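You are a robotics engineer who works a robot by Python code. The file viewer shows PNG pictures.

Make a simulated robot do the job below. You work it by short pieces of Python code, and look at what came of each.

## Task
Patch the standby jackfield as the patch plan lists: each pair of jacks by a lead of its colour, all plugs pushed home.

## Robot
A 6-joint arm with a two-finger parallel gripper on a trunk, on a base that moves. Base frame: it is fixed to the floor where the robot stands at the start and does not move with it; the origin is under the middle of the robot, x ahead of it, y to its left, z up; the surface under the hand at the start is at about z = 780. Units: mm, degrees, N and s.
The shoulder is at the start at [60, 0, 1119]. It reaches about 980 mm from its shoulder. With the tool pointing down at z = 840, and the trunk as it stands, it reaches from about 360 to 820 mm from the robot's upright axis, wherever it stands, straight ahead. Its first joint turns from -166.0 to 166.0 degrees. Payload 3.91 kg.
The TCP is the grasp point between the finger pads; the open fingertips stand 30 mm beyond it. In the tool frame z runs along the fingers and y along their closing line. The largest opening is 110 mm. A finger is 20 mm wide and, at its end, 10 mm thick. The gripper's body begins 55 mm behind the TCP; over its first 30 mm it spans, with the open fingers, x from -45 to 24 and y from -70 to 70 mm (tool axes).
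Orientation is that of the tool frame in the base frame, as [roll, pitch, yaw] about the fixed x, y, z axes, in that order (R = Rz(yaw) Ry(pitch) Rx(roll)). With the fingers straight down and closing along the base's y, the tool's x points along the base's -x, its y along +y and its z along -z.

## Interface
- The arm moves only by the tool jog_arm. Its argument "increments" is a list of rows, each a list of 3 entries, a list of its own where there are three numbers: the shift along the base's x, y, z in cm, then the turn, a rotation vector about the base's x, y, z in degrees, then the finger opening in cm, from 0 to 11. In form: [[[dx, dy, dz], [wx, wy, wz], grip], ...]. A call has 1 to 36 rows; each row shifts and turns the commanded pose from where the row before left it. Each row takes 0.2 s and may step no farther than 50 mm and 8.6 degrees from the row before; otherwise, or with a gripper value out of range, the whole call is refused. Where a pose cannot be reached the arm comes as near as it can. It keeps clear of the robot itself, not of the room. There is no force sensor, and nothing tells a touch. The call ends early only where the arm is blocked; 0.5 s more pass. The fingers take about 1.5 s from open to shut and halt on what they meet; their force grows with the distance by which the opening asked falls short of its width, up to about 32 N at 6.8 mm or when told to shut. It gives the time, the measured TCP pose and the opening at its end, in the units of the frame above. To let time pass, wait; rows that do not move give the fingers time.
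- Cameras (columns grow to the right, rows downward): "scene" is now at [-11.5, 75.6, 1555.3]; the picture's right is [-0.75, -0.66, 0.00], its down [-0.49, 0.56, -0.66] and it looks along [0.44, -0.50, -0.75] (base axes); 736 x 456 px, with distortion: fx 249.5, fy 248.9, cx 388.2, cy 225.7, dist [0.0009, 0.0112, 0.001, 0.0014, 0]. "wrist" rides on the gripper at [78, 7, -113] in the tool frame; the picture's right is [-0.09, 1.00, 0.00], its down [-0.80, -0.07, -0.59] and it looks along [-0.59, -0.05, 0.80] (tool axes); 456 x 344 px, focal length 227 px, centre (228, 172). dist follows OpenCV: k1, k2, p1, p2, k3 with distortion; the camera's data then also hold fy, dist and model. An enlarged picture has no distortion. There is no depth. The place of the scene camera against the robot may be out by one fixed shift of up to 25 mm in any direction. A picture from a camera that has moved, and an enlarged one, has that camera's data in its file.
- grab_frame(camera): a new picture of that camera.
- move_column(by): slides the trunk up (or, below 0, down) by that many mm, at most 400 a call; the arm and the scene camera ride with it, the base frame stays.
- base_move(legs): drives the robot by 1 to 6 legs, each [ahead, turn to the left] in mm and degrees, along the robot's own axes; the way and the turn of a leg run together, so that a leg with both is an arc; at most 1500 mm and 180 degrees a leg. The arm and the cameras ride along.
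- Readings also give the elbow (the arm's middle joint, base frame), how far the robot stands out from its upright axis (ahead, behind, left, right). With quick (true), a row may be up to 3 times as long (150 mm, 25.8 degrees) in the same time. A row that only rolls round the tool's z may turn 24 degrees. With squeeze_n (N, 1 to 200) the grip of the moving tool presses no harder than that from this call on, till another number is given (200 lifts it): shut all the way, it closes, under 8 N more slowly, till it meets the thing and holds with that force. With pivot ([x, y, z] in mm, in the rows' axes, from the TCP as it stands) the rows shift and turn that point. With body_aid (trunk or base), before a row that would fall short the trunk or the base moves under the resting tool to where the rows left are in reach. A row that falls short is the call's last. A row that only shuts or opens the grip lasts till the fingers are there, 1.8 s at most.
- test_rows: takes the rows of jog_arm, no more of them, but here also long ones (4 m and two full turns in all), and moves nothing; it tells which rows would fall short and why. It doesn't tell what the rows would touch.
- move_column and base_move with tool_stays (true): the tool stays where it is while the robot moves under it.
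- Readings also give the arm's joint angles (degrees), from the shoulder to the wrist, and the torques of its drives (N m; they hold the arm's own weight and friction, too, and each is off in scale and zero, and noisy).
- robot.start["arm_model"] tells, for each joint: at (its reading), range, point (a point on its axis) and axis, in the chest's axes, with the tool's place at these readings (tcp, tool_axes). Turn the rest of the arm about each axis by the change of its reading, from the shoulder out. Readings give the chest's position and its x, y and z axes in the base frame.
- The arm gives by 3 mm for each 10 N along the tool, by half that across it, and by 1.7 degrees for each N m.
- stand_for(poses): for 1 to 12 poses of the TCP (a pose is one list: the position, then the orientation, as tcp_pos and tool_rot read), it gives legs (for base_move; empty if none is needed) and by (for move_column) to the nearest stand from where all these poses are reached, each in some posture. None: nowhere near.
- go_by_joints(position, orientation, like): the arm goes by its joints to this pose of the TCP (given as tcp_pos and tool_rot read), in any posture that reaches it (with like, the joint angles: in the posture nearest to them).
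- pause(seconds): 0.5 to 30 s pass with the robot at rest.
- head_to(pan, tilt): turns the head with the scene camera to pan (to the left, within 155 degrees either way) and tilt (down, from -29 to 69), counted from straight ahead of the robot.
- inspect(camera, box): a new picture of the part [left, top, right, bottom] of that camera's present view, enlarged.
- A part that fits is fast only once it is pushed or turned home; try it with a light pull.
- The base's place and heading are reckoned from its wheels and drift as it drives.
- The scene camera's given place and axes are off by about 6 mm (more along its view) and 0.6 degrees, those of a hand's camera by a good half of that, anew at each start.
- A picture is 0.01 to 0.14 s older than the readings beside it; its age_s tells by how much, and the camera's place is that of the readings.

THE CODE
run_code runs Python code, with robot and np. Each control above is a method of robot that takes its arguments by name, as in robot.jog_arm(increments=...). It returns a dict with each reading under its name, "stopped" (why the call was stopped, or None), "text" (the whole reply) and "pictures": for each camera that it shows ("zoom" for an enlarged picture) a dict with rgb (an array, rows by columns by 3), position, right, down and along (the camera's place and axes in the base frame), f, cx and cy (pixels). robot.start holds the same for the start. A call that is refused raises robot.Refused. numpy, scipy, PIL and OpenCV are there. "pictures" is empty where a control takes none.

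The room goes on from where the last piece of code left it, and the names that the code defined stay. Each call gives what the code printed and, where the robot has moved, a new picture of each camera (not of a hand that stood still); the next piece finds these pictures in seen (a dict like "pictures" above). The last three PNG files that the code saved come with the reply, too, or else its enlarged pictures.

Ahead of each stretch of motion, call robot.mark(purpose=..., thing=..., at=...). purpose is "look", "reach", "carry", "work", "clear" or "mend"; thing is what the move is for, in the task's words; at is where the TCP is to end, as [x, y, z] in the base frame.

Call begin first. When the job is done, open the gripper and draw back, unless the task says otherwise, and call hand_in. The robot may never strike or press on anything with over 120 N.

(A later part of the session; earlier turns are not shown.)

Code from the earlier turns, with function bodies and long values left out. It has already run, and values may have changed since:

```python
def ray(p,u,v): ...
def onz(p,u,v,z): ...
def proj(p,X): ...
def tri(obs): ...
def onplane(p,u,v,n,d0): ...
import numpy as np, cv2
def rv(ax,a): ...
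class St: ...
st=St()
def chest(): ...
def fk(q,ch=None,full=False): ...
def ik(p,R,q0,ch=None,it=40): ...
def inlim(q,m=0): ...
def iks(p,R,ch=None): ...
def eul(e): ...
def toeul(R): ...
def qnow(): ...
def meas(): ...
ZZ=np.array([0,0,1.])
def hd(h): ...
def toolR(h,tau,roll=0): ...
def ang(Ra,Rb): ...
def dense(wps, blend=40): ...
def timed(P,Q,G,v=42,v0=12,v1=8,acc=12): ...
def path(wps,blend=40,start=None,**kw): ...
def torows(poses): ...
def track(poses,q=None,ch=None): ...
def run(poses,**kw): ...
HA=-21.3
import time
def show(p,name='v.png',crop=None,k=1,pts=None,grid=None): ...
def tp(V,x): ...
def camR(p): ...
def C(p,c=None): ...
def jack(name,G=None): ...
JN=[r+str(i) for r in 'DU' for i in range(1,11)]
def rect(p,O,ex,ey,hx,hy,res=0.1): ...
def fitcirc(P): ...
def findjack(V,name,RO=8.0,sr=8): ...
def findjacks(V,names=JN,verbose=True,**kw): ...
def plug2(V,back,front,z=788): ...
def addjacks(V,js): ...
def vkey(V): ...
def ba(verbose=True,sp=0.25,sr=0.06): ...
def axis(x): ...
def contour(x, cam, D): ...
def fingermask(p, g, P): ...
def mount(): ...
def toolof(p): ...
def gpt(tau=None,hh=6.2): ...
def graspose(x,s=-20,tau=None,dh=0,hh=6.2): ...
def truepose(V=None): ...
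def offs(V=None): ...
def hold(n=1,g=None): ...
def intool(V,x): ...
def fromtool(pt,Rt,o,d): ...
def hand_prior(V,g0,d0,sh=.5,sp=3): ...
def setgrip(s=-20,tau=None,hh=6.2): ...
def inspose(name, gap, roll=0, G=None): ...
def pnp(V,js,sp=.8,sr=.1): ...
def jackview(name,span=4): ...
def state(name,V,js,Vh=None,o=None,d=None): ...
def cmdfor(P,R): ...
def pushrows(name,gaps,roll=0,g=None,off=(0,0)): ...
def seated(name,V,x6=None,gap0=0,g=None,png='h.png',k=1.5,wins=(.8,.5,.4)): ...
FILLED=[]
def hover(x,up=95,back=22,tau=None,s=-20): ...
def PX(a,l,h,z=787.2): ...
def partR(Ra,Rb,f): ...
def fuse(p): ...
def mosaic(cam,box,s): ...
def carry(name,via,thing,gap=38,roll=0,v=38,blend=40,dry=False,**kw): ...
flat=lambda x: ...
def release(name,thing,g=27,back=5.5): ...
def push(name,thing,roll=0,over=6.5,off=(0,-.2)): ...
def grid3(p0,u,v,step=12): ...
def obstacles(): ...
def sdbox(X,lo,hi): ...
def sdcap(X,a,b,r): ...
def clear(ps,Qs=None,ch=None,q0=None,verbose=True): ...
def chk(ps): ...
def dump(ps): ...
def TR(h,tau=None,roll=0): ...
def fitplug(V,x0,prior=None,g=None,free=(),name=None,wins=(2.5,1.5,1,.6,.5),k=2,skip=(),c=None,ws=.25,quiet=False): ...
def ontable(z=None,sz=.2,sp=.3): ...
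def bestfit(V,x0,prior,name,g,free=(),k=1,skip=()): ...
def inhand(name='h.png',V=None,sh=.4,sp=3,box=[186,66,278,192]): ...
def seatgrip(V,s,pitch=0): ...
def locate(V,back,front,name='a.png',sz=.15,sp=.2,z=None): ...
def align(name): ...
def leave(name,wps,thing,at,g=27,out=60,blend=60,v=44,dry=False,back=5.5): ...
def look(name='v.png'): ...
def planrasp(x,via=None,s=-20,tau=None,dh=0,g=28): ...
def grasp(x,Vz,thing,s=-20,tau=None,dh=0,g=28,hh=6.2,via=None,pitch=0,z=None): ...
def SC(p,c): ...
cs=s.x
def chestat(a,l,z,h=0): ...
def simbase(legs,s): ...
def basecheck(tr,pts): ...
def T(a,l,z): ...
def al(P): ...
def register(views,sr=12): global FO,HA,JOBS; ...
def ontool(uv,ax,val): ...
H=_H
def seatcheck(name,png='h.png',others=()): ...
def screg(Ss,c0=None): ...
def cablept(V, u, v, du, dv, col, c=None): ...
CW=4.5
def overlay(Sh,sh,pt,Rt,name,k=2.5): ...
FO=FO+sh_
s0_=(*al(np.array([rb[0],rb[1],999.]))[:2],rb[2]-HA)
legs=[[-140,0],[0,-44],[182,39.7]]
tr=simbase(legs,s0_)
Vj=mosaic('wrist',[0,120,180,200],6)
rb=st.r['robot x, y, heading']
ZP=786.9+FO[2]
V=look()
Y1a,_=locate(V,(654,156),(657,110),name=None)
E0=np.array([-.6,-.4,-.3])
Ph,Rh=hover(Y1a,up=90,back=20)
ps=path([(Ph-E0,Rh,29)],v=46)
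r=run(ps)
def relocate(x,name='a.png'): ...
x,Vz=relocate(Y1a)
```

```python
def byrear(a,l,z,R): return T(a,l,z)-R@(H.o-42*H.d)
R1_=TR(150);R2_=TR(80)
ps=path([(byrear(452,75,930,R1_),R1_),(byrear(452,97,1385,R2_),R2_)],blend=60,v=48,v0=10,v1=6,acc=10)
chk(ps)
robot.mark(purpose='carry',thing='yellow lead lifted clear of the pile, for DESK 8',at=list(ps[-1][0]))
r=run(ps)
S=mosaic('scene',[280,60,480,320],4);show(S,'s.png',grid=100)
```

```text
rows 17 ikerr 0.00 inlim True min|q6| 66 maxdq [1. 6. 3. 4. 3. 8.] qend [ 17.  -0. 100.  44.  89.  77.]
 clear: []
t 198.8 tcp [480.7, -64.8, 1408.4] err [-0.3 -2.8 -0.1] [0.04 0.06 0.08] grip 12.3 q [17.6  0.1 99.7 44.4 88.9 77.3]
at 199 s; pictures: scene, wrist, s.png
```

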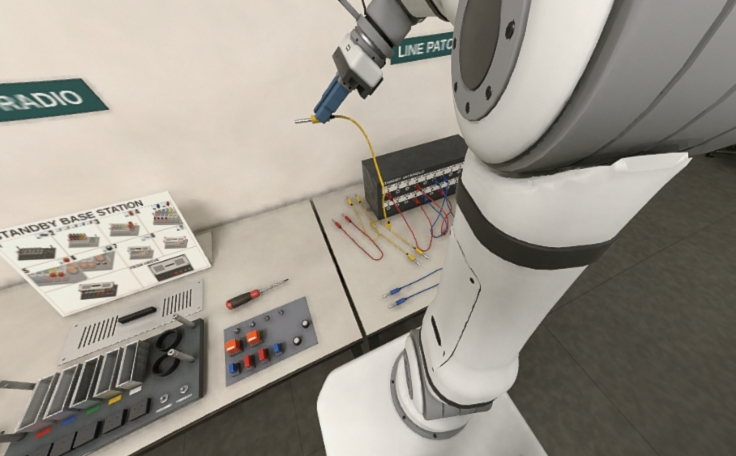

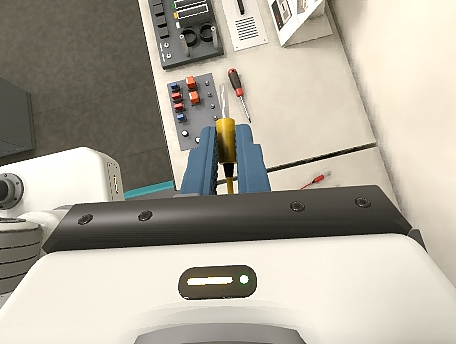

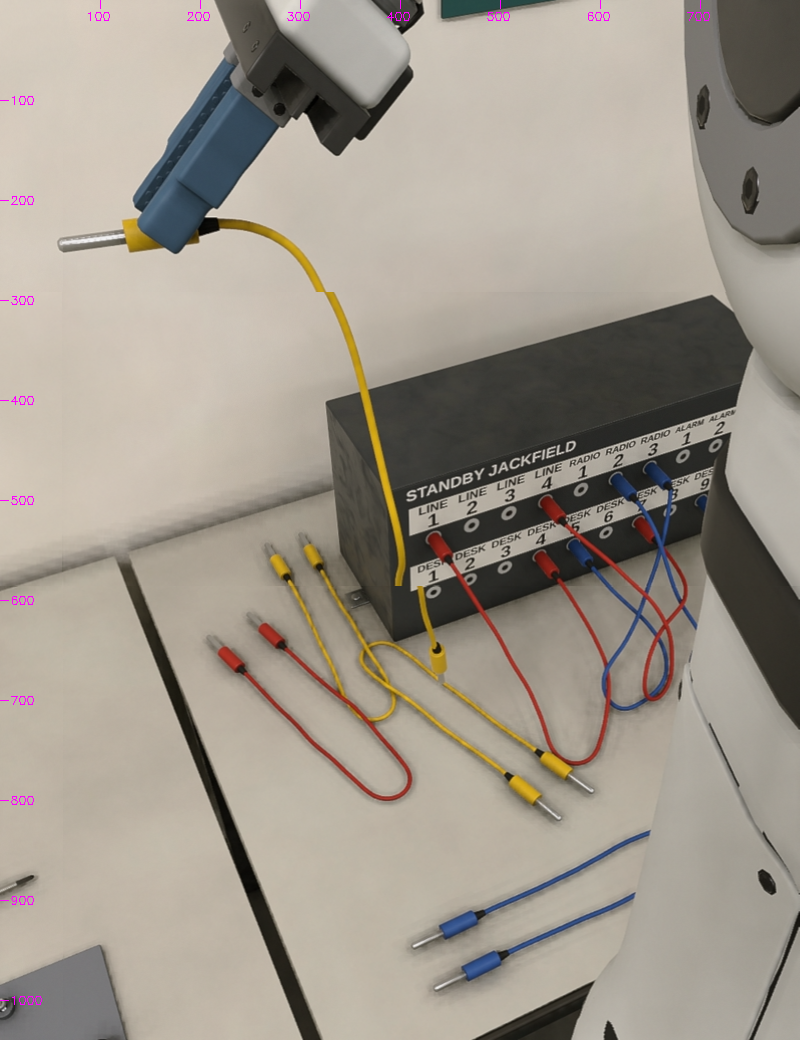

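```python
S=mosaic('scene',[360,130,483,206],6);csL=screg([S],cs)
pts=[]
for i in range(8):
    z=robot.inspect(camera='scene',box=[330,195,453,271]);Z=dict(z['pictures']['zoom'],cam='scene');im=Z['rgb'].astype(int)
    m=((im[...,0]-im[...,2]>90)&(im[...,1]-im[...,2]>70)).astype(np.uint8);m=cv2.erode(m,np.ones((11,11),np.uint8))
    n,lb,stt,cen=cv2.connectedComponentsWithStats(m);print([tuple(np.round(c)) for c in cen[1:]]);time.sleep(.1)
show(Z,'a.png',grid=100)
zz=SC(Z,csL)
c=min(cen[1:],key=lambda c:np.hypot(c[0]-350,c[1]-190))
for zq in (860,900,940): print(zq,np.round(al(onz(zz,*c,zq))))
```

```text
screg 7 [11.65 -3.75 -7.74  0.01 -0.12  0.01] 0.0703154443108238
[(np.float64(240.0), np.float64(0.0)), (np.float64(241.0), np.float64(10.0)), (np.float64(168.0), np.float64(23.0)), (np.float64(242.0), np.float64(20.0)), (np.float64(119.0), np.float64(38.0)), (np.float64(243.0), np.float64(35.0)), (np.float64(244.0), np.float64(60.0)), (np.float64(219.0), np.float64(227.0)), (np.float64(531.0), np.float64(335.0)), (np.float64(224.0), np.float64(368.0)), (np.float64(485.0), np.float64(371.0))]
[(np.float64(237.0), np.float64(4.0)), (np.float64(238.0), np.float64(14.0)), (np.float64(168.0), np.float64(23.0)), (np.float64(239.0), np.float64(26.0)), (np.float64(119.0), np.float64(38.0)), (np.float64(240.0), np.float64(40.0)), (np.float64(241.0), np.float64(64.0)), (np.float64(242.0), np.float64(80.0)), (np.float64(241.0), np.float64(98.0)), (np.float64(531.0), np.float64(334.0)), (np.float64(485.0), np.float64(371.0)), (np.float64(211.0), np.float64(427.0))]
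[(np.float64(255.0), np.float64(0.0)), (np.float64(256.0), np.float64(7.0)), (np.float64(168.0), np.float64(23.0)), (np.float64(257.0), np.float64(14.0)), (np.float64(258.0), np.float64(22.0)), (np.float64(119.0), np.float64(38.0)), (np.float64(259.0), np.float64(32.0)), (np.float64(260.0), np.float64(41.0)), (np.float64(261.0), np.float64(52.0)), (np.float64(262.0), np.float64(62.0)), (np.float64(263.0), np.float64(77.0)), (np.float64(255.0), np.float64(162.0)), (np.float64(531.0), np.float64(335.0)), (np.float64(485.0), np.float64(371.0)), (np.float64(251.0), np.float64(421.0))]
[(np.float64(284.0), np.float64(0.0)), (np.float64(168.0), np.float64(23.0)), (np.float64(119.0), np.float64(38.0)), (np.float64(295.0), np.float64(238.0)), (np.float64(531.0), np.float64(334.0)), (np.float64(302.0), np.float64(356.0)), (np.float64(485.0), np.float64(371.0))]
[(np.float64(168.0), np.float64(23.0)), (np.float64(119.0), np.float64(38.0)), (np.float64(334.0), np.float64(265.0)), (np.float64(531.0), np.float64(335.0)), (np.float64(485.0), np.float64(371.0))]
[(np.float64(168.0), np.float64(22.0)), (np.float64(119.0), np.float64(38.0)), (np.float64(320.0), np.float64(233.0)), (np.float64(531.0), np.float64(334.0)), (np.float64(485.0), np.float64(371.0))]
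[(np.float64(168.0), np.float64(22.0)), (np.float64(119.0), np.float64(38.0)), (np.float64(272.0), np.float64(273.0)), (np.float64(531.0), np.float64(335.0)), (np.float64(485.0), np.float64(371.0))]
[(np.float64(247.0), np.float64(6.0)), (np.float64(168.0), np.float64(23.0)), (np.float64(248.0), np.float64(16.0)), (np.float64(249.0), np.float64(30.0)), (np.float64(119.0), np.float64(38.0)), (np.float64(250.0), np.float64(53.0)), (np.float64(531.0), np.float64(335.0)), (np.float64(230.0), np.float64(345.0)), (np.float64(485.0), np.float64(371.0))]
860 [711. -59. 860.]
900 [673. -45. 900.]
940 [635. -32. 940.]
at 205 s; pictures: a.png
```

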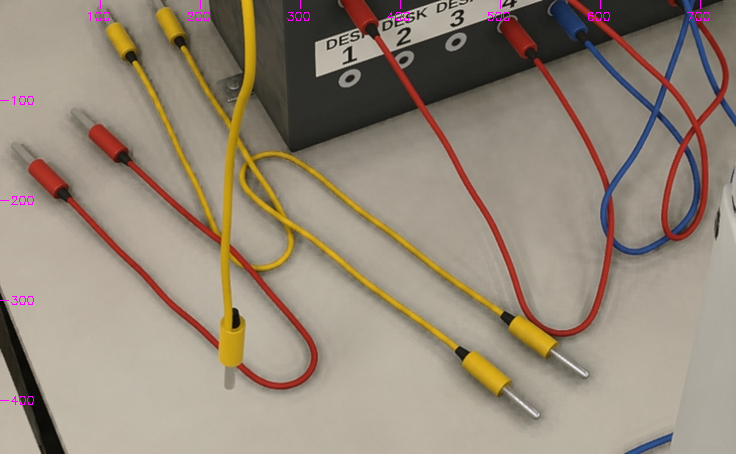

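```python
def traverse(p1,R1,n,g=0,start=None):
    p0,R0=(st.p,st.R) if start is None else start[:2];out=[]
    for k in range(1,n+1):
        t=k/n;s=2*t*t if t<.5 else 1-2*(1-t)**2
        out.append((p0+(p1-p0)*s,partR(R0,R1,s),g))
    return out
Ra=TR(12);Pa=byrear(441,-320,1385,Ra)
ps1=traverse(Pa,Ra,15)
P,R=inspose('D8',38)
wps=[(byrear(441,-328,1315,Ra),Ra),(byrear(447,-400,1230,TR(8)),TR(8)),(byrear(468,-440,1085,TR(4)),TR(4)),(byrear(535,-425,915,R),R),(P-E0-28*hd(HA)+8*ZZ,R),(P-E0,R)]
ps2=path(wps,start=ps1[-1],blend=50,v=40,v0=12,v1=6,acc=8)
Qs=chk(ps1+ps2);print(len(ps1),len(ps2))
print([np.round(max(np.linalg.norm(a[0]-b[0]),ang(a[1],b[1])*5.8)) for a,b in zip(ps1[:-1],ps1[1:])])
```

```text
rows 35 ikerr 0.00 inlim True min|q6| 34 maxdq [5. 4. 3. 4. 3. 3.] qend [50. 72. 68. 79. 34. 63.]
 clear: ['plugs/finger 26@34', 'card/body 41@29', 'box/finger 44@34']
15 20
[np.float64(11.0), np.float64(19.0), np.float64(26.0), np.float64(34.0), np.float64(41.0), np.float64(49.0), np.float64(55.0), np.float64(49.0), np.float64(41.0), np.float64(34.0), np.float64(26.0), np.float64(19.0), np.float64(11.0), np.float64(4.0)]
at 205 s; pictures: none, as the robot has not moved
```

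```python
ps1=traverse(Pa,Ra,17)
print(max(np.linalg.norm(a[0]-b[0]) for a,b in zip(ps1[:-1],ps1[1:])),max(ang(a[1],b[1]) for a,b in zip(ps1[:-1],ps1[1:])))
ps2=path(wps,start=ps1[-1],blend=50,v=43,v0=14,v1=6,acc=9);print(len(ps2))
robot.mark(purpose='carry',thing='yellow plug to DESK 8',at=list(P))
r=run(ps1+ps2) if len(ps1+ps2)<=36 else (run(ps1),run(ps2))
tip=align('D8');V=look()
S=mosaic('scene',[340,130,540,330],5);show(S,'s.png',grid=100)
```

```text
48.29552938895541 7.764705882352937
18
t 212.5 tcp [437.9, -604.4, 867.5] err [-0.2  1.3  3.3] [-0.14  0.23  0.18] grip 12.3 q [50.  71.5 68.6 78.5 33.9 62.6]
plug [ 637.43 -417.39  842.39] head 0.85 pitch 0.81 [] good 65/70
 in hand: front [ 8.02 -0.24 40.93] tilt 45.79 yaw -0.39 change of tip [ 0.28 -0.53 -0.12]
 pnp n 2 shift [-0.38 -1.72 -0.09] turn [-0.    0.03 -0.  ] rms 0.02
 jacks ['D8', 'D10']
 tip vs jack (in,left,up) [-8.75  1.57  2.28] front [-38.74   1.16   1.86] axis yaw 0.78 pitch 0.81 true-cmd [-1.26  0.28  1.75] [-0.23  0.05  0.23]
at 213 s; pictures: scene, wrist, h.png, v.png, s.png
```

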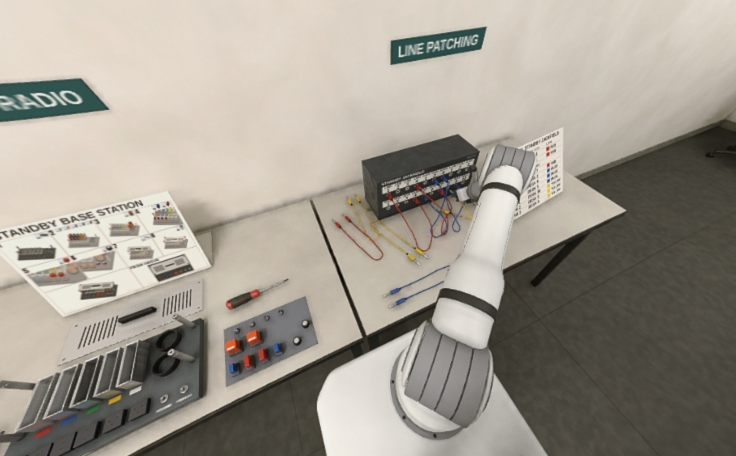

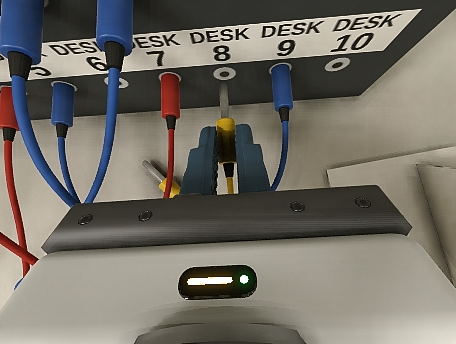

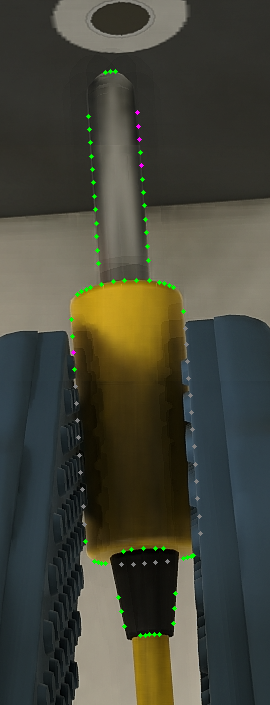

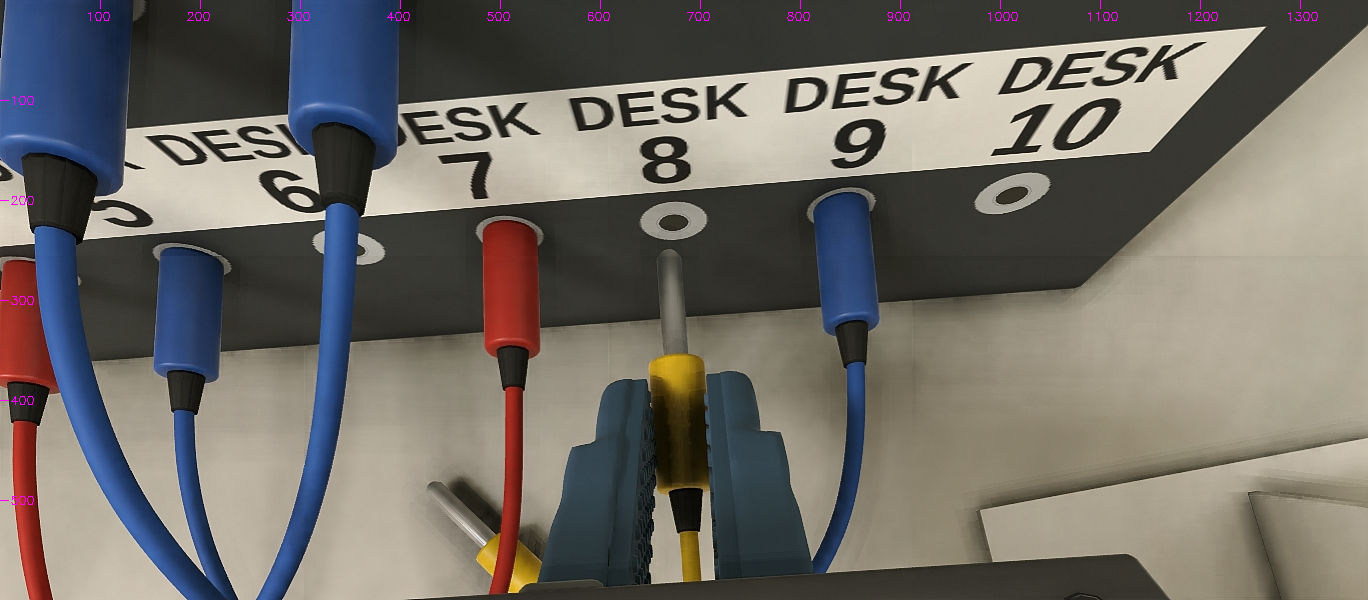

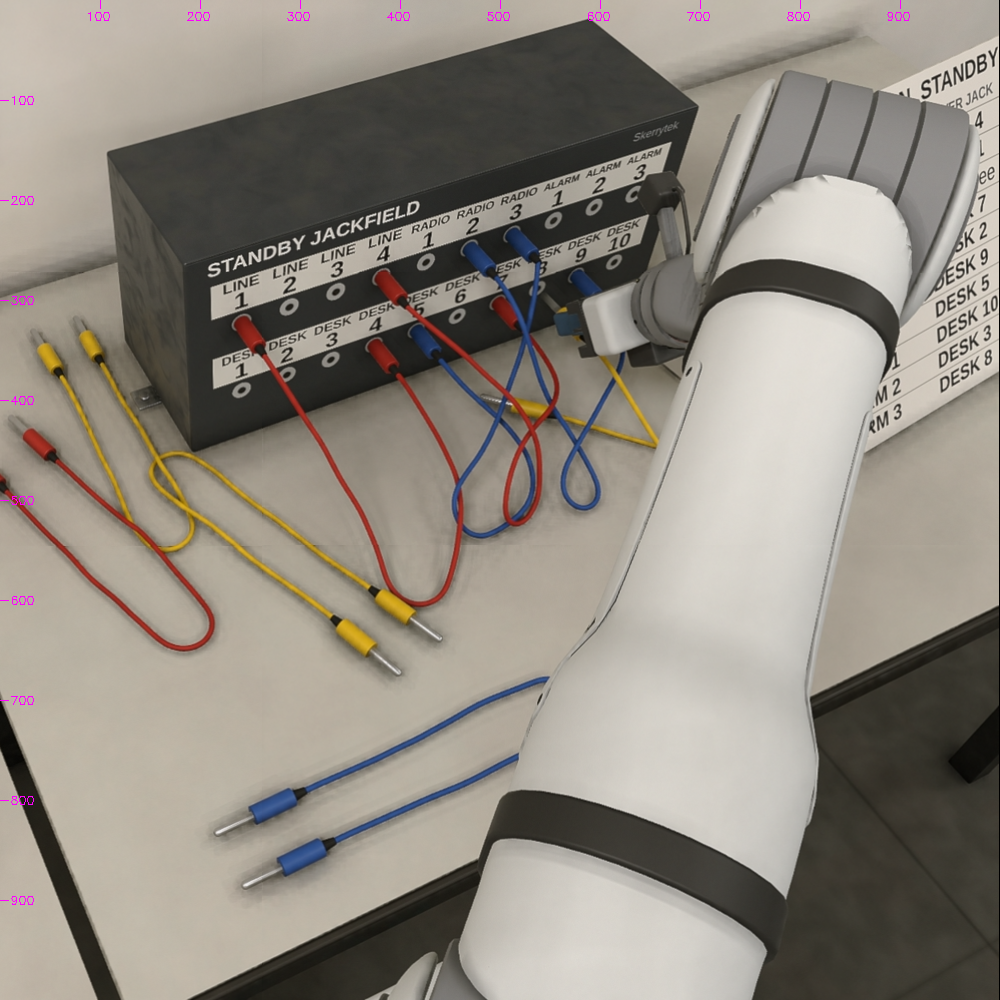

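```python
import inspect as _i
V=look()
S=mosaic('scene',[230,60,590,340],3); show(S,'s.png',grid=100)
print(st.p, al(st.p), FILLED)
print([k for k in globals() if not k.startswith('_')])
```

```text
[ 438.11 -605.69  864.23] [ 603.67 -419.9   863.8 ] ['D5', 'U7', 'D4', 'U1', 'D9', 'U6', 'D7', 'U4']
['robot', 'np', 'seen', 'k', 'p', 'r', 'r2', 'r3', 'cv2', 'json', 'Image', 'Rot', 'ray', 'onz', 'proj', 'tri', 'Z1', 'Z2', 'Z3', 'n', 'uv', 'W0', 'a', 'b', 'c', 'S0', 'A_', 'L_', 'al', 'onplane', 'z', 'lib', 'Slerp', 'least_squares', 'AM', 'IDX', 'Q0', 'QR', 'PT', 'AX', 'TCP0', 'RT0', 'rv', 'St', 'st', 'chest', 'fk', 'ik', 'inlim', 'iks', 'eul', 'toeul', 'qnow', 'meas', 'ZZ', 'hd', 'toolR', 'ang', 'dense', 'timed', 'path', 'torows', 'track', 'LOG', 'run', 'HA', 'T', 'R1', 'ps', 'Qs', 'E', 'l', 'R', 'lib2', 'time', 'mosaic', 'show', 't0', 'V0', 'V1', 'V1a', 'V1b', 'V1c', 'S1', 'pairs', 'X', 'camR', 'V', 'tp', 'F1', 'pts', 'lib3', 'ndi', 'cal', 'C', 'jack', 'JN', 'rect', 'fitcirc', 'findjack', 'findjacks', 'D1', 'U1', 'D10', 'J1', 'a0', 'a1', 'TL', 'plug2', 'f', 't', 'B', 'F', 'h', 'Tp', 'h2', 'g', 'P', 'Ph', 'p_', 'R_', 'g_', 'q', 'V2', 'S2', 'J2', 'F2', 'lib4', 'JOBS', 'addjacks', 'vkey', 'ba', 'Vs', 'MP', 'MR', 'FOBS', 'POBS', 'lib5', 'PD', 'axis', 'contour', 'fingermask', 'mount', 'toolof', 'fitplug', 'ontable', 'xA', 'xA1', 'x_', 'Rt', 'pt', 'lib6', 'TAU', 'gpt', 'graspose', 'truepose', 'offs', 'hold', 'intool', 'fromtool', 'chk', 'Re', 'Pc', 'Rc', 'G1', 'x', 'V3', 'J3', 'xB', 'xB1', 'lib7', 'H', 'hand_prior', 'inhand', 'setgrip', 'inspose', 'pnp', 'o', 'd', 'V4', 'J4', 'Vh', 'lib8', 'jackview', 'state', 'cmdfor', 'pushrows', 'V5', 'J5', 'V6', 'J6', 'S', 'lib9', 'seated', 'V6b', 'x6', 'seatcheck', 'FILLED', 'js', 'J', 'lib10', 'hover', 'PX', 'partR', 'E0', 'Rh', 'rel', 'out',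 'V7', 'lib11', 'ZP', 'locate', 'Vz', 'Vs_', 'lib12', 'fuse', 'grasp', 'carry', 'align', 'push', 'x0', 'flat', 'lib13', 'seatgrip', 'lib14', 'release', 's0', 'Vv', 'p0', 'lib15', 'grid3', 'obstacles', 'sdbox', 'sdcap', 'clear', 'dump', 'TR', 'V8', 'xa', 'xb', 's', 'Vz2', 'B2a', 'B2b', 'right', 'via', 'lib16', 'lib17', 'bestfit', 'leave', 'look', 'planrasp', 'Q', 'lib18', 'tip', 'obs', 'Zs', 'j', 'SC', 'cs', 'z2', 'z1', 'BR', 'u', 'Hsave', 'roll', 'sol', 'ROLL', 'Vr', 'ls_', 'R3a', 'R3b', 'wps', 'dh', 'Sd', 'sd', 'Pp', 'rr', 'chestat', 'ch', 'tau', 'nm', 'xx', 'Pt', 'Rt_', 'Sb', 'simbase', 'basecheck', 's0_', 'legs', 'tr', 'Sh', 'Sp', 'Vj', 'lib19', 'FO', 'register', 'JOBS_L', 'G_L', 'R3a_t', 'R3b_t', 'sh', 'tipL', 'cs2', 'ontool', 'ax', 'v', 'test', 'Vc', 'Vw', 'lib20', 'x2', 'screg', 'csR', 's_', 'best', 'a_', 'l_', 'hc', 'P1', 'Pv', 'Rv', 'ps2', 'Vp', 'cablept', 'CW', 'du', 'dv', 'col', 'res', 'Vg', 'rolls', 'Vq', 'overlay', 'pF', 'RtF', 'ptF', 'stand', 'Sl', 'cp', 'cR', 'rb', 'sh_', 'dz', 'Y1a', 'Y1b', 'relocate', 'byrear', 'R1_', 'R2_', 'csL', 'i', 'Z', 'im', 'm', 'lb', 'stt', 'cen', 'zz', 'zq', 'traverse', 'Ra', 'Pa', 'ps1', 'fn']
at 213 s; pictures: v.png, s.png
```

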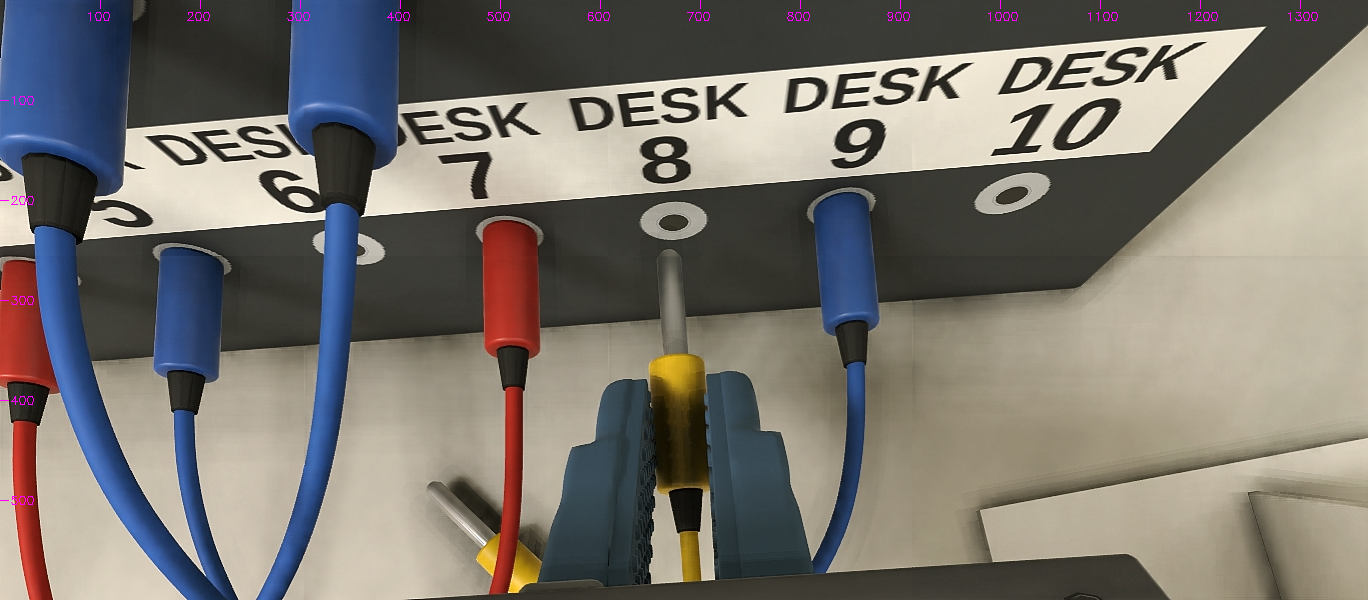

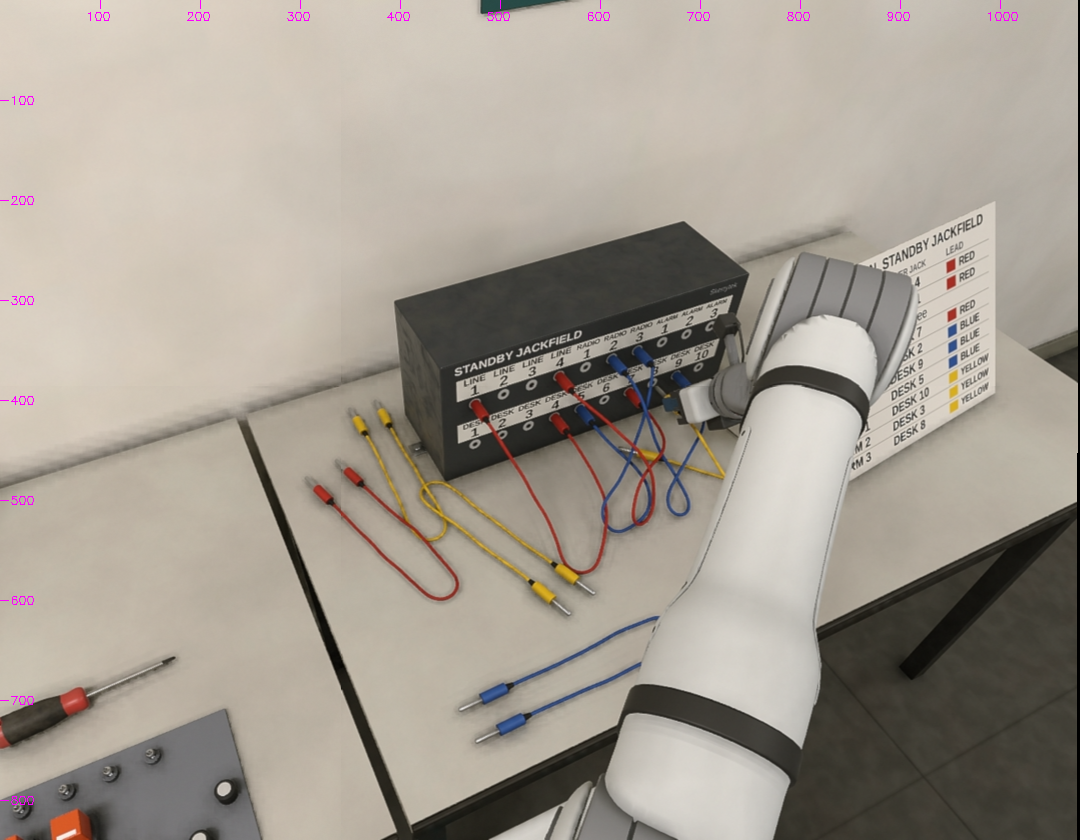

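```python
V=push('D8','push yellow plug into DESK 8',over=9)
show(V,'v.png',k=0.6,grid=200)
```

```text
t 214.8 tcp [474.7, -620.0, 863.7] err [-8.2  3.2  1. ] [0.6  0.79 0.25] grip 12.3 q [47.2 75.6 58.5 68.3 33.2 77.4]
 pnp n 3 shift [-0.44 -0.86  0.6 ] turn [-0.12  0.07  0.01] rms 0.17
plug [ 676.31 -420.28  840.36] head -0.08 pitch 0.48 [] good 43/43
  D8 GAP -0.54 by hand -0.65 ['D10', 'U8', 'U9'] true-cmd [-9.27  0.16  1.76] torques [-7.32, -29.92, 0.18, -12.79, 1.83, -0.02, 0.05]
at 215 s; pictures: scene, wrist, h.png, v.png
```

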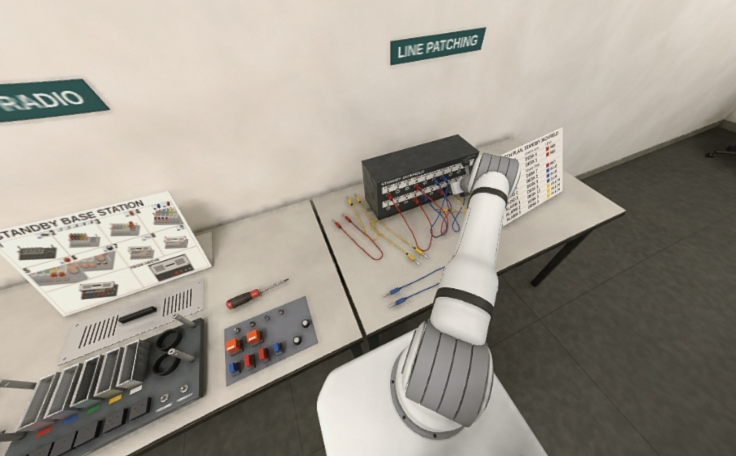

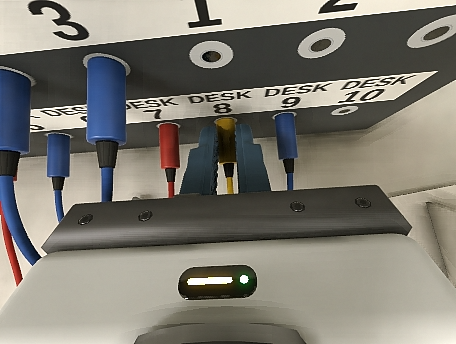

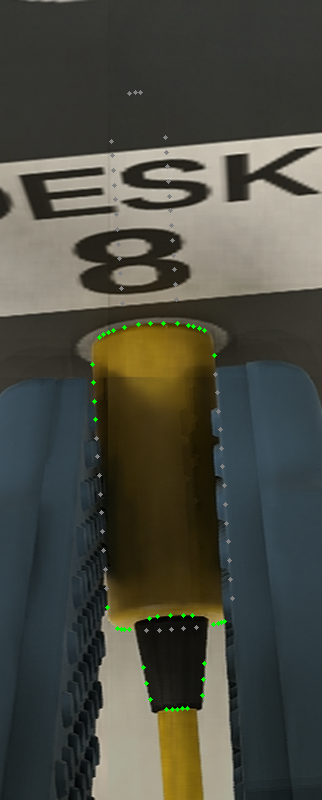

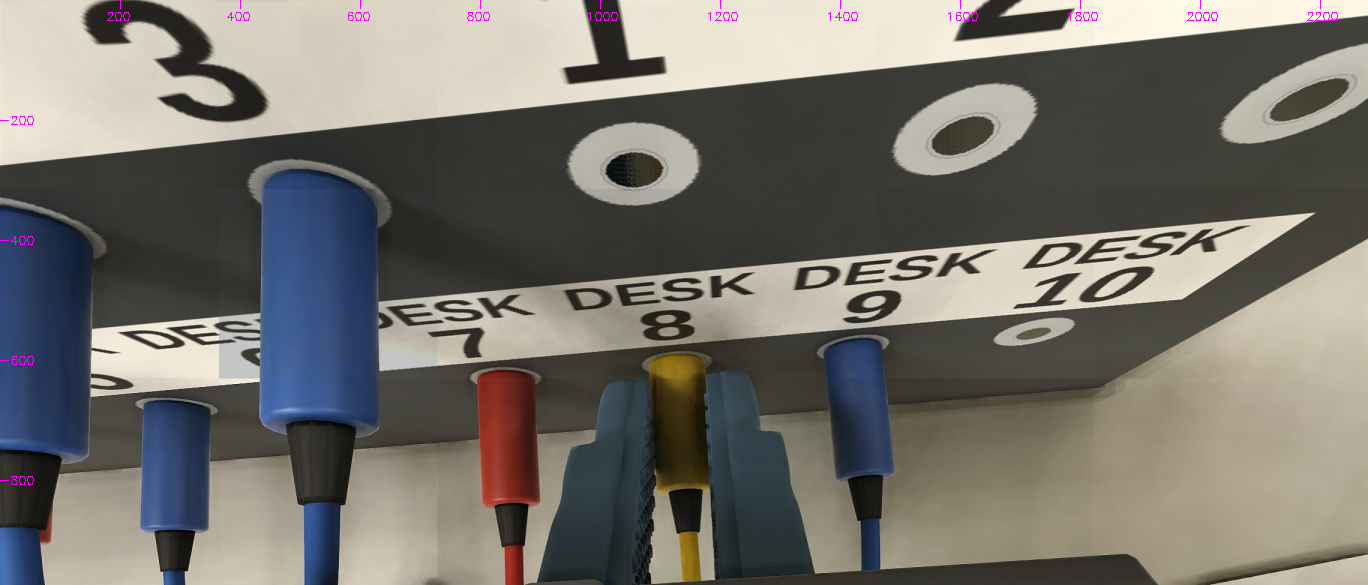

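```python
FILLED.append('D8')
S=mosaic('scene',[400,160,510,260],6); show(S,'s.png',k=1.8,grid=50)
print(csL)
```

```text
[11.65 -3.75 -7.74  0.01 -0.12  0.01]
at 215 s; pictures: s.png
```

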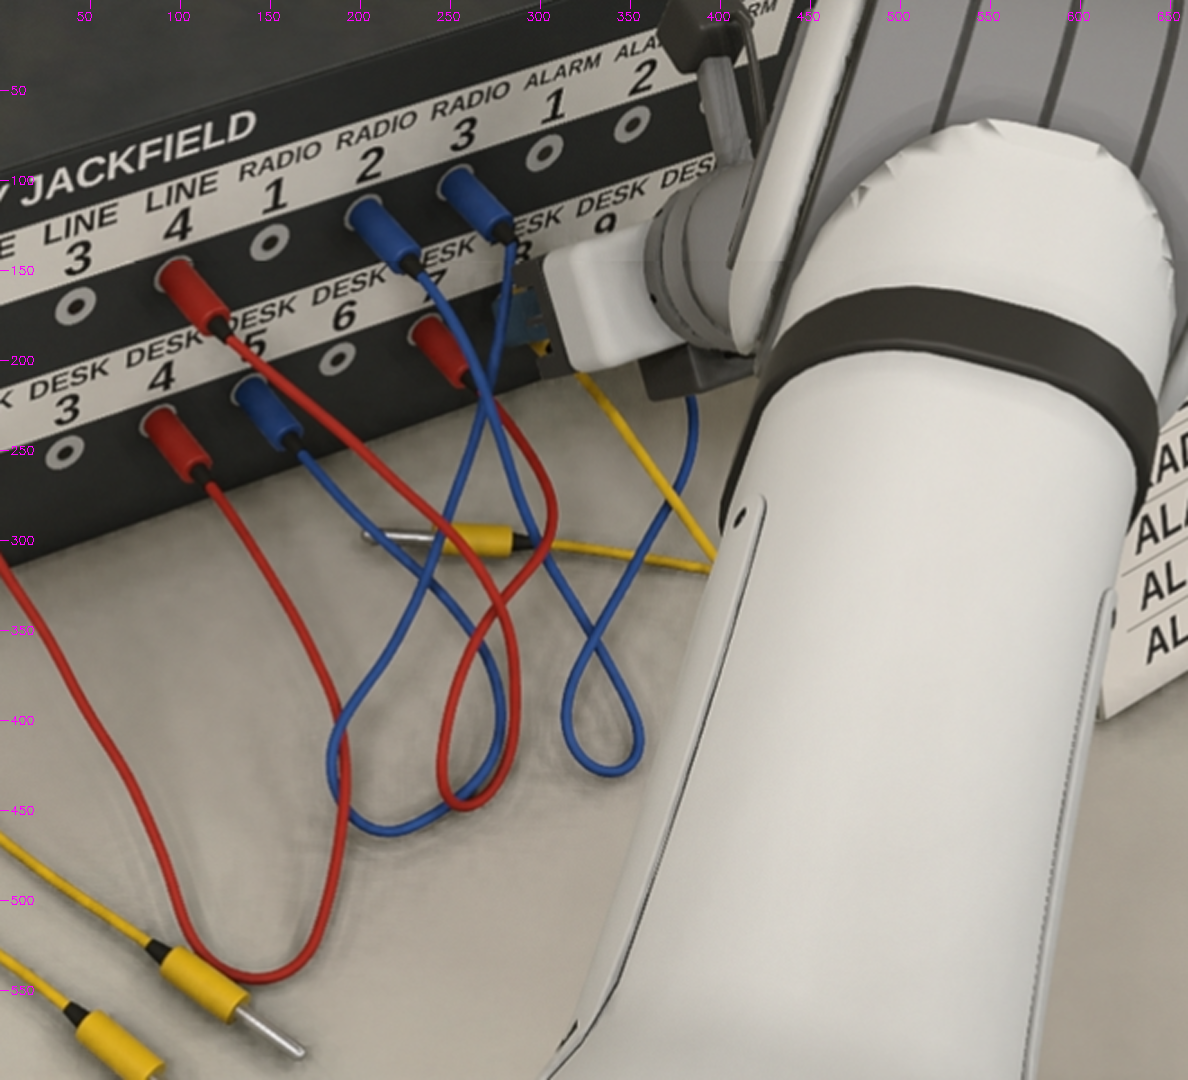

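```python
Sc=SC(S,csL)
for nm,uv,z in [('tip',(202,298),787),('front',(246,299),787),('back',(285,301),787),('relief',(296,302),787),('cab',(350,310),783),('cab2',(395,316),783),('blueU',(340,430),783),('redU',(258,449),783),('blueU2',(216,462),783),('redU1',(143,544),783),('cardcorner',(613,399),781)]:
    print(nm,al(onz(Sc,*uv,z)))
for n in ['U4','U5','U8','D6','D3']: print(n,proj(Sc,jack(n)))
print(al(Sc['position']))
```

```text
tip [ 624.38 -323.93  786.57]
front [ 609.17 -353.39  786.57]
back [ 594.74 -378.8   786.57]
relief [ 590.3  -385.7   786.57]
cab [ 568.68 -420.55  782.57]
cab2 [ 549.01 -447.4   782.57]
blueU [ 475.74 -345.34  782.57]
redU [ 486.24 -283.74  782.57]
blueU2 [ 489.1  -251.13  782.57]
redU1 [ 451.59 -170.41  782.57]
cardcorner [ 416.28 -540.39  780.57]
U4 [ 96.16 151.99]
U5 [149.39 134.63]
U8 [302.15  84.81]
D6 [187.26 199.25]
D3 [ 35.77 251.16]
[   1.05  198.3  1604.73]
at 215 s; pictures: none, as the robot has not moved
```

```python
Ph=T(435,-440,895);Rh=TR(0,45)
ps=leave('D8',[(Ph,Rh,24)],'cable of the yellow lead in DESK 8',Ph,g=25,back=8,out=55,dry=True)
```

```text
rows 11 ikerr 0.00 inlim True min|q6| 33 maxdq [3. 3. 6. 3. 2. 6.] qend [64. 61. 89. 82. 40. 45.]
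 clear: ['plugs/finger -7@0', 'box/finger 5@1', 'plugs/body 7@0', 'box/cam 31@0', 'card/body 39@6']
 clear: ['plugs/finger 11@0', 'box/finger 24@0', 'plugs/body 32@0', 'card/body 39@3']
0 [ 644. -421.  862.] [ 501. -420. 1009.] [47. 76. 59. 71. 33. 75.]
1 [ 644. -421.  862.] [ 501. -420. 1009.] [47. 76. 59. 71. 33. 75.]
2 [ 638. -421.  868.] [ 495. -420. 1015.] [48. 74. 61. 71. 33. 74.]
3 [ 625. -421.  882.] [ 482. -420. 1029.] [48. 72. 65. 73. 33. 72.]
4 [ 598. -422.  892.] [ 454. -422. 1038.] [50. 68. 70. 76. 34. 67.]
5 [ 561. -426.  899.] [ 417. -425. 1045.] [53. 65. 76. 78. 35. 61.]
6 [ 524. -430.  898.] [ 380. -429. 1044.] [56. 63. 81. 81. 36. 55.]
7 [ 486. -434.  897.] [ 342. -434. 1043.] [59. 62. 85. 82. 38. 50.]
8 [ 459. -437.  896.] [ 314. -437. 1041.] [62. 61. 87. 82. 39. 47.]
9 [ 442. -439.  895.] [ 297. -439. 1040.] [63. 61. 89. 82. 40. 45.]
10 [ 435. -440.  895.] [ 290. -440. 1040.] [64. 61. 89. 82. 40. 45.]
at 215 s; pictures: none, as the robot has not moved
```

```python
leave('D8',[(Ph,Rh,24)],'cable of the yellow lead in DESK 8',Ph,g=25,back=8,out=55)
V=look()
S=mosaic('scene',[400,160,510,260],6); show(S,'s.png',k=1.6,grid=50)
```

```text
rows 11 ikerr 0.00 inlim True min|q6| 33 maxdq [3. 3. 6. 3. 2. 6.] qend [64. 61. 89. 82. 40. 45.]
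 clear: ['plugs/finger -7@0', 'box/finger 5@1', 'plugs/body 7@0', 'box/cam 31@0', 'card/body 39@6']
 clear: ['plugs/finger 11@0', 'box/finger 24@0', 'plugs/body 32@0', 'card/body 39@3']
t 217.9 tcp [272.6, -565.6, 896.6] err [-0.5 -0.2  1.2] [-0.04 -0.09  0.01] grip 24.2 q [64.2 60.5 89.6 81.8 40.3 44.3]
at 218 s; pictures: scene, wrist, v.png, s.png
```

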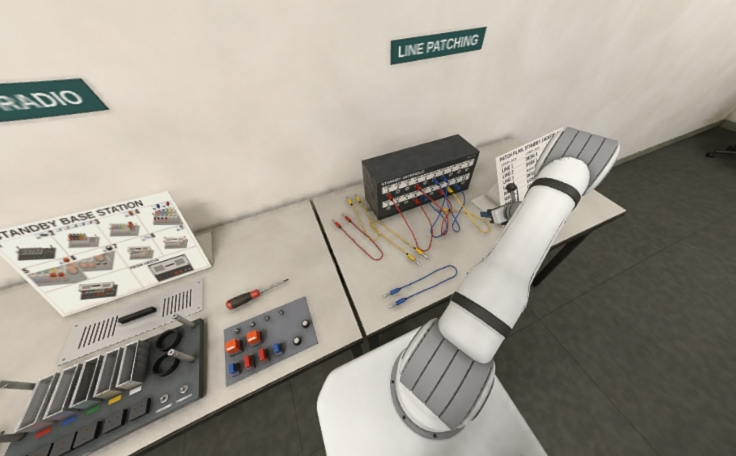

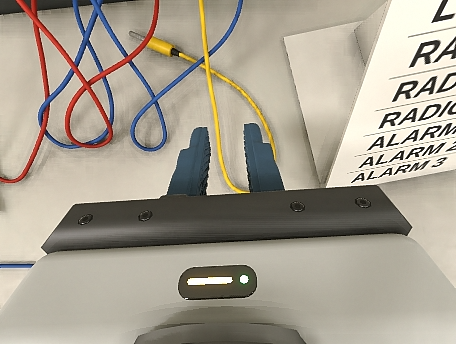

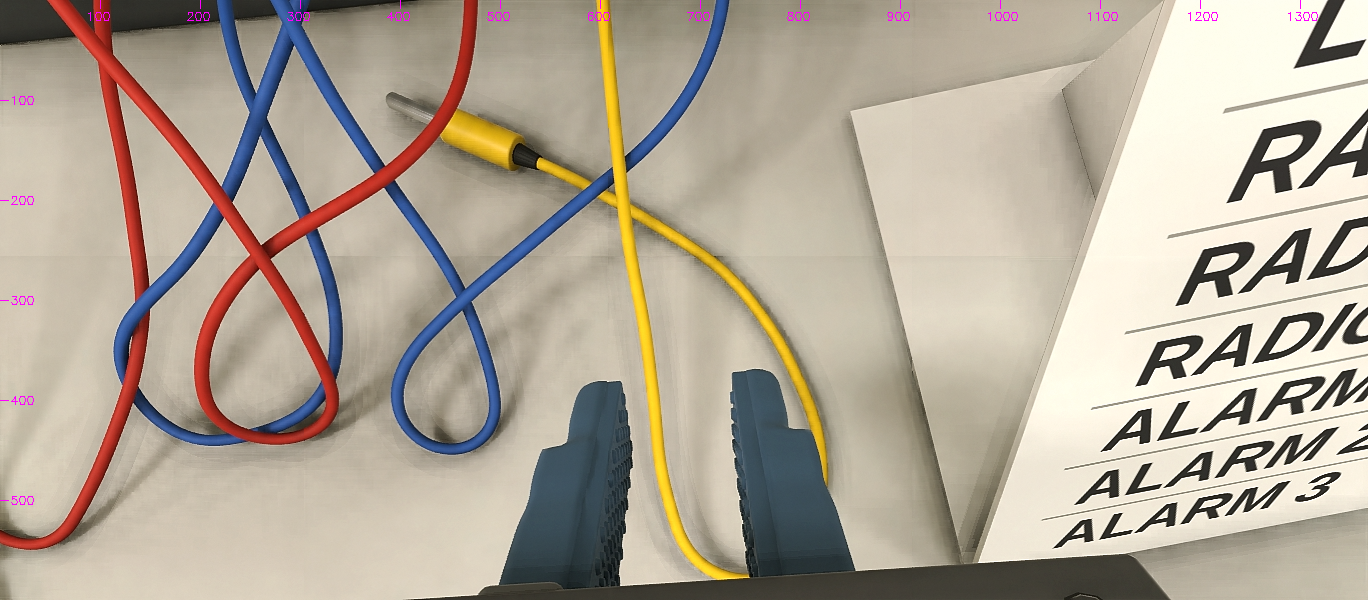

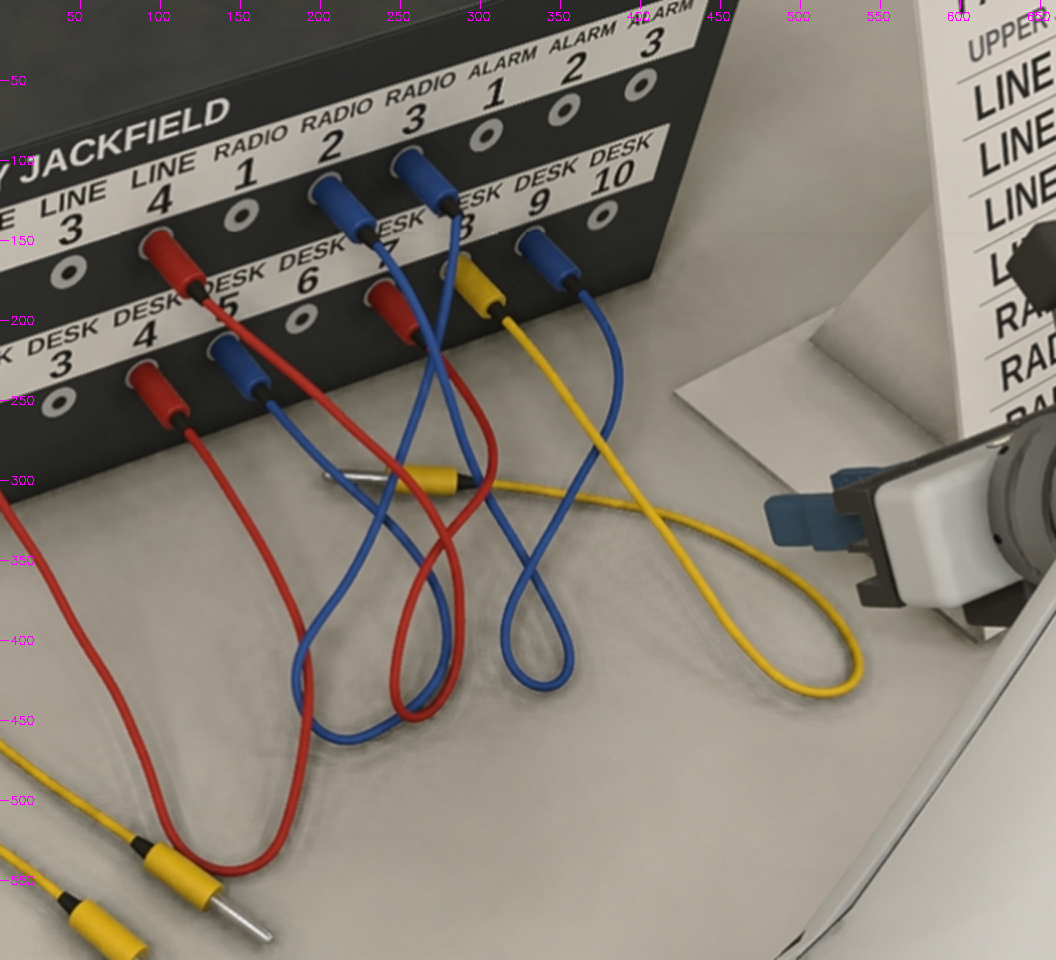

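```python
p=C(V);Sc=SC(S,csL)
pts=[(540,163),(600,193),(650,222),(700,256),(750,298),(790,358),(815,420),(824,470),(740,577),(690,553),(667,490),(655,400),(640,300),(622,200)]
P3=[onz(p,*uv,782.5) for uv in pts]
for uv,X in zip(pts,P3): print(uv,al(X),proj(Sc,X))
print('plug',al(onz(p,445,125,787)),al(onz(p,517,154,787)),al(onz(p,389,98,787)))
print('foot',al(onz(p,851,112,782)),al(onz(p,962,560,782)))
print(CW)
```

```text
(540, 163) [ 593.02 -384.6   782.07] [292.7  304.22]
(600, 193) [ 577.37 -408.65  782.07] [331.19 307.86]
(650, 222) [ 562.91 -428.16  782.07] [363.94 312.37]
(700, 256) [ 546.66 -447.11  782.07] [397.71 318.72]
(750, 298) [ 527.51 -465.38  782.07] [433.42 327.99]
(790, 358) [ 502.01 -478.78  782.07] [469.72 345.21]
(815, 420) [ 476.98 -486.12  782.07] [499.72 365.02]
(824, 470) [ 457.63 -487.78  782.07] [518.97 382.47]
(740, 577) [ 419.97 -453.88  782.07] [515.89 435.06]
(690, 553) [ 429.94 -436.11  782.07] [486.43 433.54]
(667, 490) [ 454.15 -428.91  782.07] [456.31 412.88]
(655, 400) [ 489.43 -426.26  782.07] [422.46 380.08]
(640, 300) [ 530.41 -422.53  782.07] [383.94 343.74]
(622, 200) [ 573.46 -417.41  782.07] [343.84 307.63]
plug [ 610.54 -347.04  786.57] [ 594.59 -376.47  786.57] [ 625.29 -323.58  786.57]
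foot [ 603.08 -511.43  781.57] [ 421.15 -534.22  781.57]
4.5
at 218 s; pictures: none, as the robot has not moved
```

```python
e,Re=offs(V);print(al(e),ZP,FO)
def pinchpose(a,l,h,up=0,tau=45):
    R=TR(h,tau);X=T(a,l,0);X[2]=782.6+up
    return X-R@gpt(tau,1.6),R
Xp=onz(p,735,284,782.6);print(al(Xp))
Pp,Rp=pinchpose(*al(Xp)[:2],-6)
ee=np.r_[e[:2],0.9]
ps=path([(Pp-ee+35*ZZ-12*hd(HA),Rp,23),(Pp-ee,Rp,23)],blend=30,v=40,v1=5,acc=9);chk(ps)
P1,R1=pinchpose(465,-482,-4,8);P2,R2=pinchpose(415,-474,-16,40);P3,R3=pinchpose(385,-450,-20,3)
ps2=path([(P1,R1,0),(P2,R2,0),(P3,R3,0)],start=(Pp-ee,Rp,0),blend=40,v=22,v0=6,v1=6,acc=6);Qs,_=track(ps2);clear(ps2,Qs);print(len(ps2))
```

```text
[-0.43  0.26  0.11] 787.3329638915206 [19.79 -0.92  0.43]
[ 533.73 -459.99  782.17]
rows 7 ikerr 0.00 inlim True min|q6| 34 maxdq [2. 3. 4. 2. 2. 2.] qend [57. 75. 72. 89. 34. 50.]
 clear: ['card/body 17@4', 'table/body 35@6', 'card/cam 39@5']
 clear: ['card/body 9@2', 'table/body 36@0', 'card/cam 36@1', 'card/finger 41@4']
11
at 218 s; pictures: none, as the robot has not moved
```

```python
ee=np.r_[e[:2],0.6]
Pp,Rp=pinchpose(*al(Xp)[:2],-8)
ps=path([(Pp-ee+35*ZZ-12*hd(HA),Rp,23),(Pp-ee,Rp,23)],blend=30,v=40,v1=5,acc=9);chk(ps)
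robot.mark(purpose='reach',thing='cable of the yellow lead in DESK 8',at=list(Pp))
r=run(ps+[(Pp-ee,Rp,23),(Pp-ee,Rp,0)])
V=look()
```

```text
rows 7 ikerr 0.00 inlim True min|q6| 32 maxdq [2. 3. 4. 3. 2. 1.] qend [57. 75. 73. 92. 32. 48.]
 clear: ['card/body 18@4', 'table/body 36@6', 'card/cam 40@5']
t 220.4 tcp [345.8, -611.9, 807.8] err [-0.6  0.5 -0.9] [0.34 0.04 0.19] grip 3.0 q [57.  74.9 72.9 90.6 32.7 49.5]
at 220 s; pictures: scene, wrist, v.png
```

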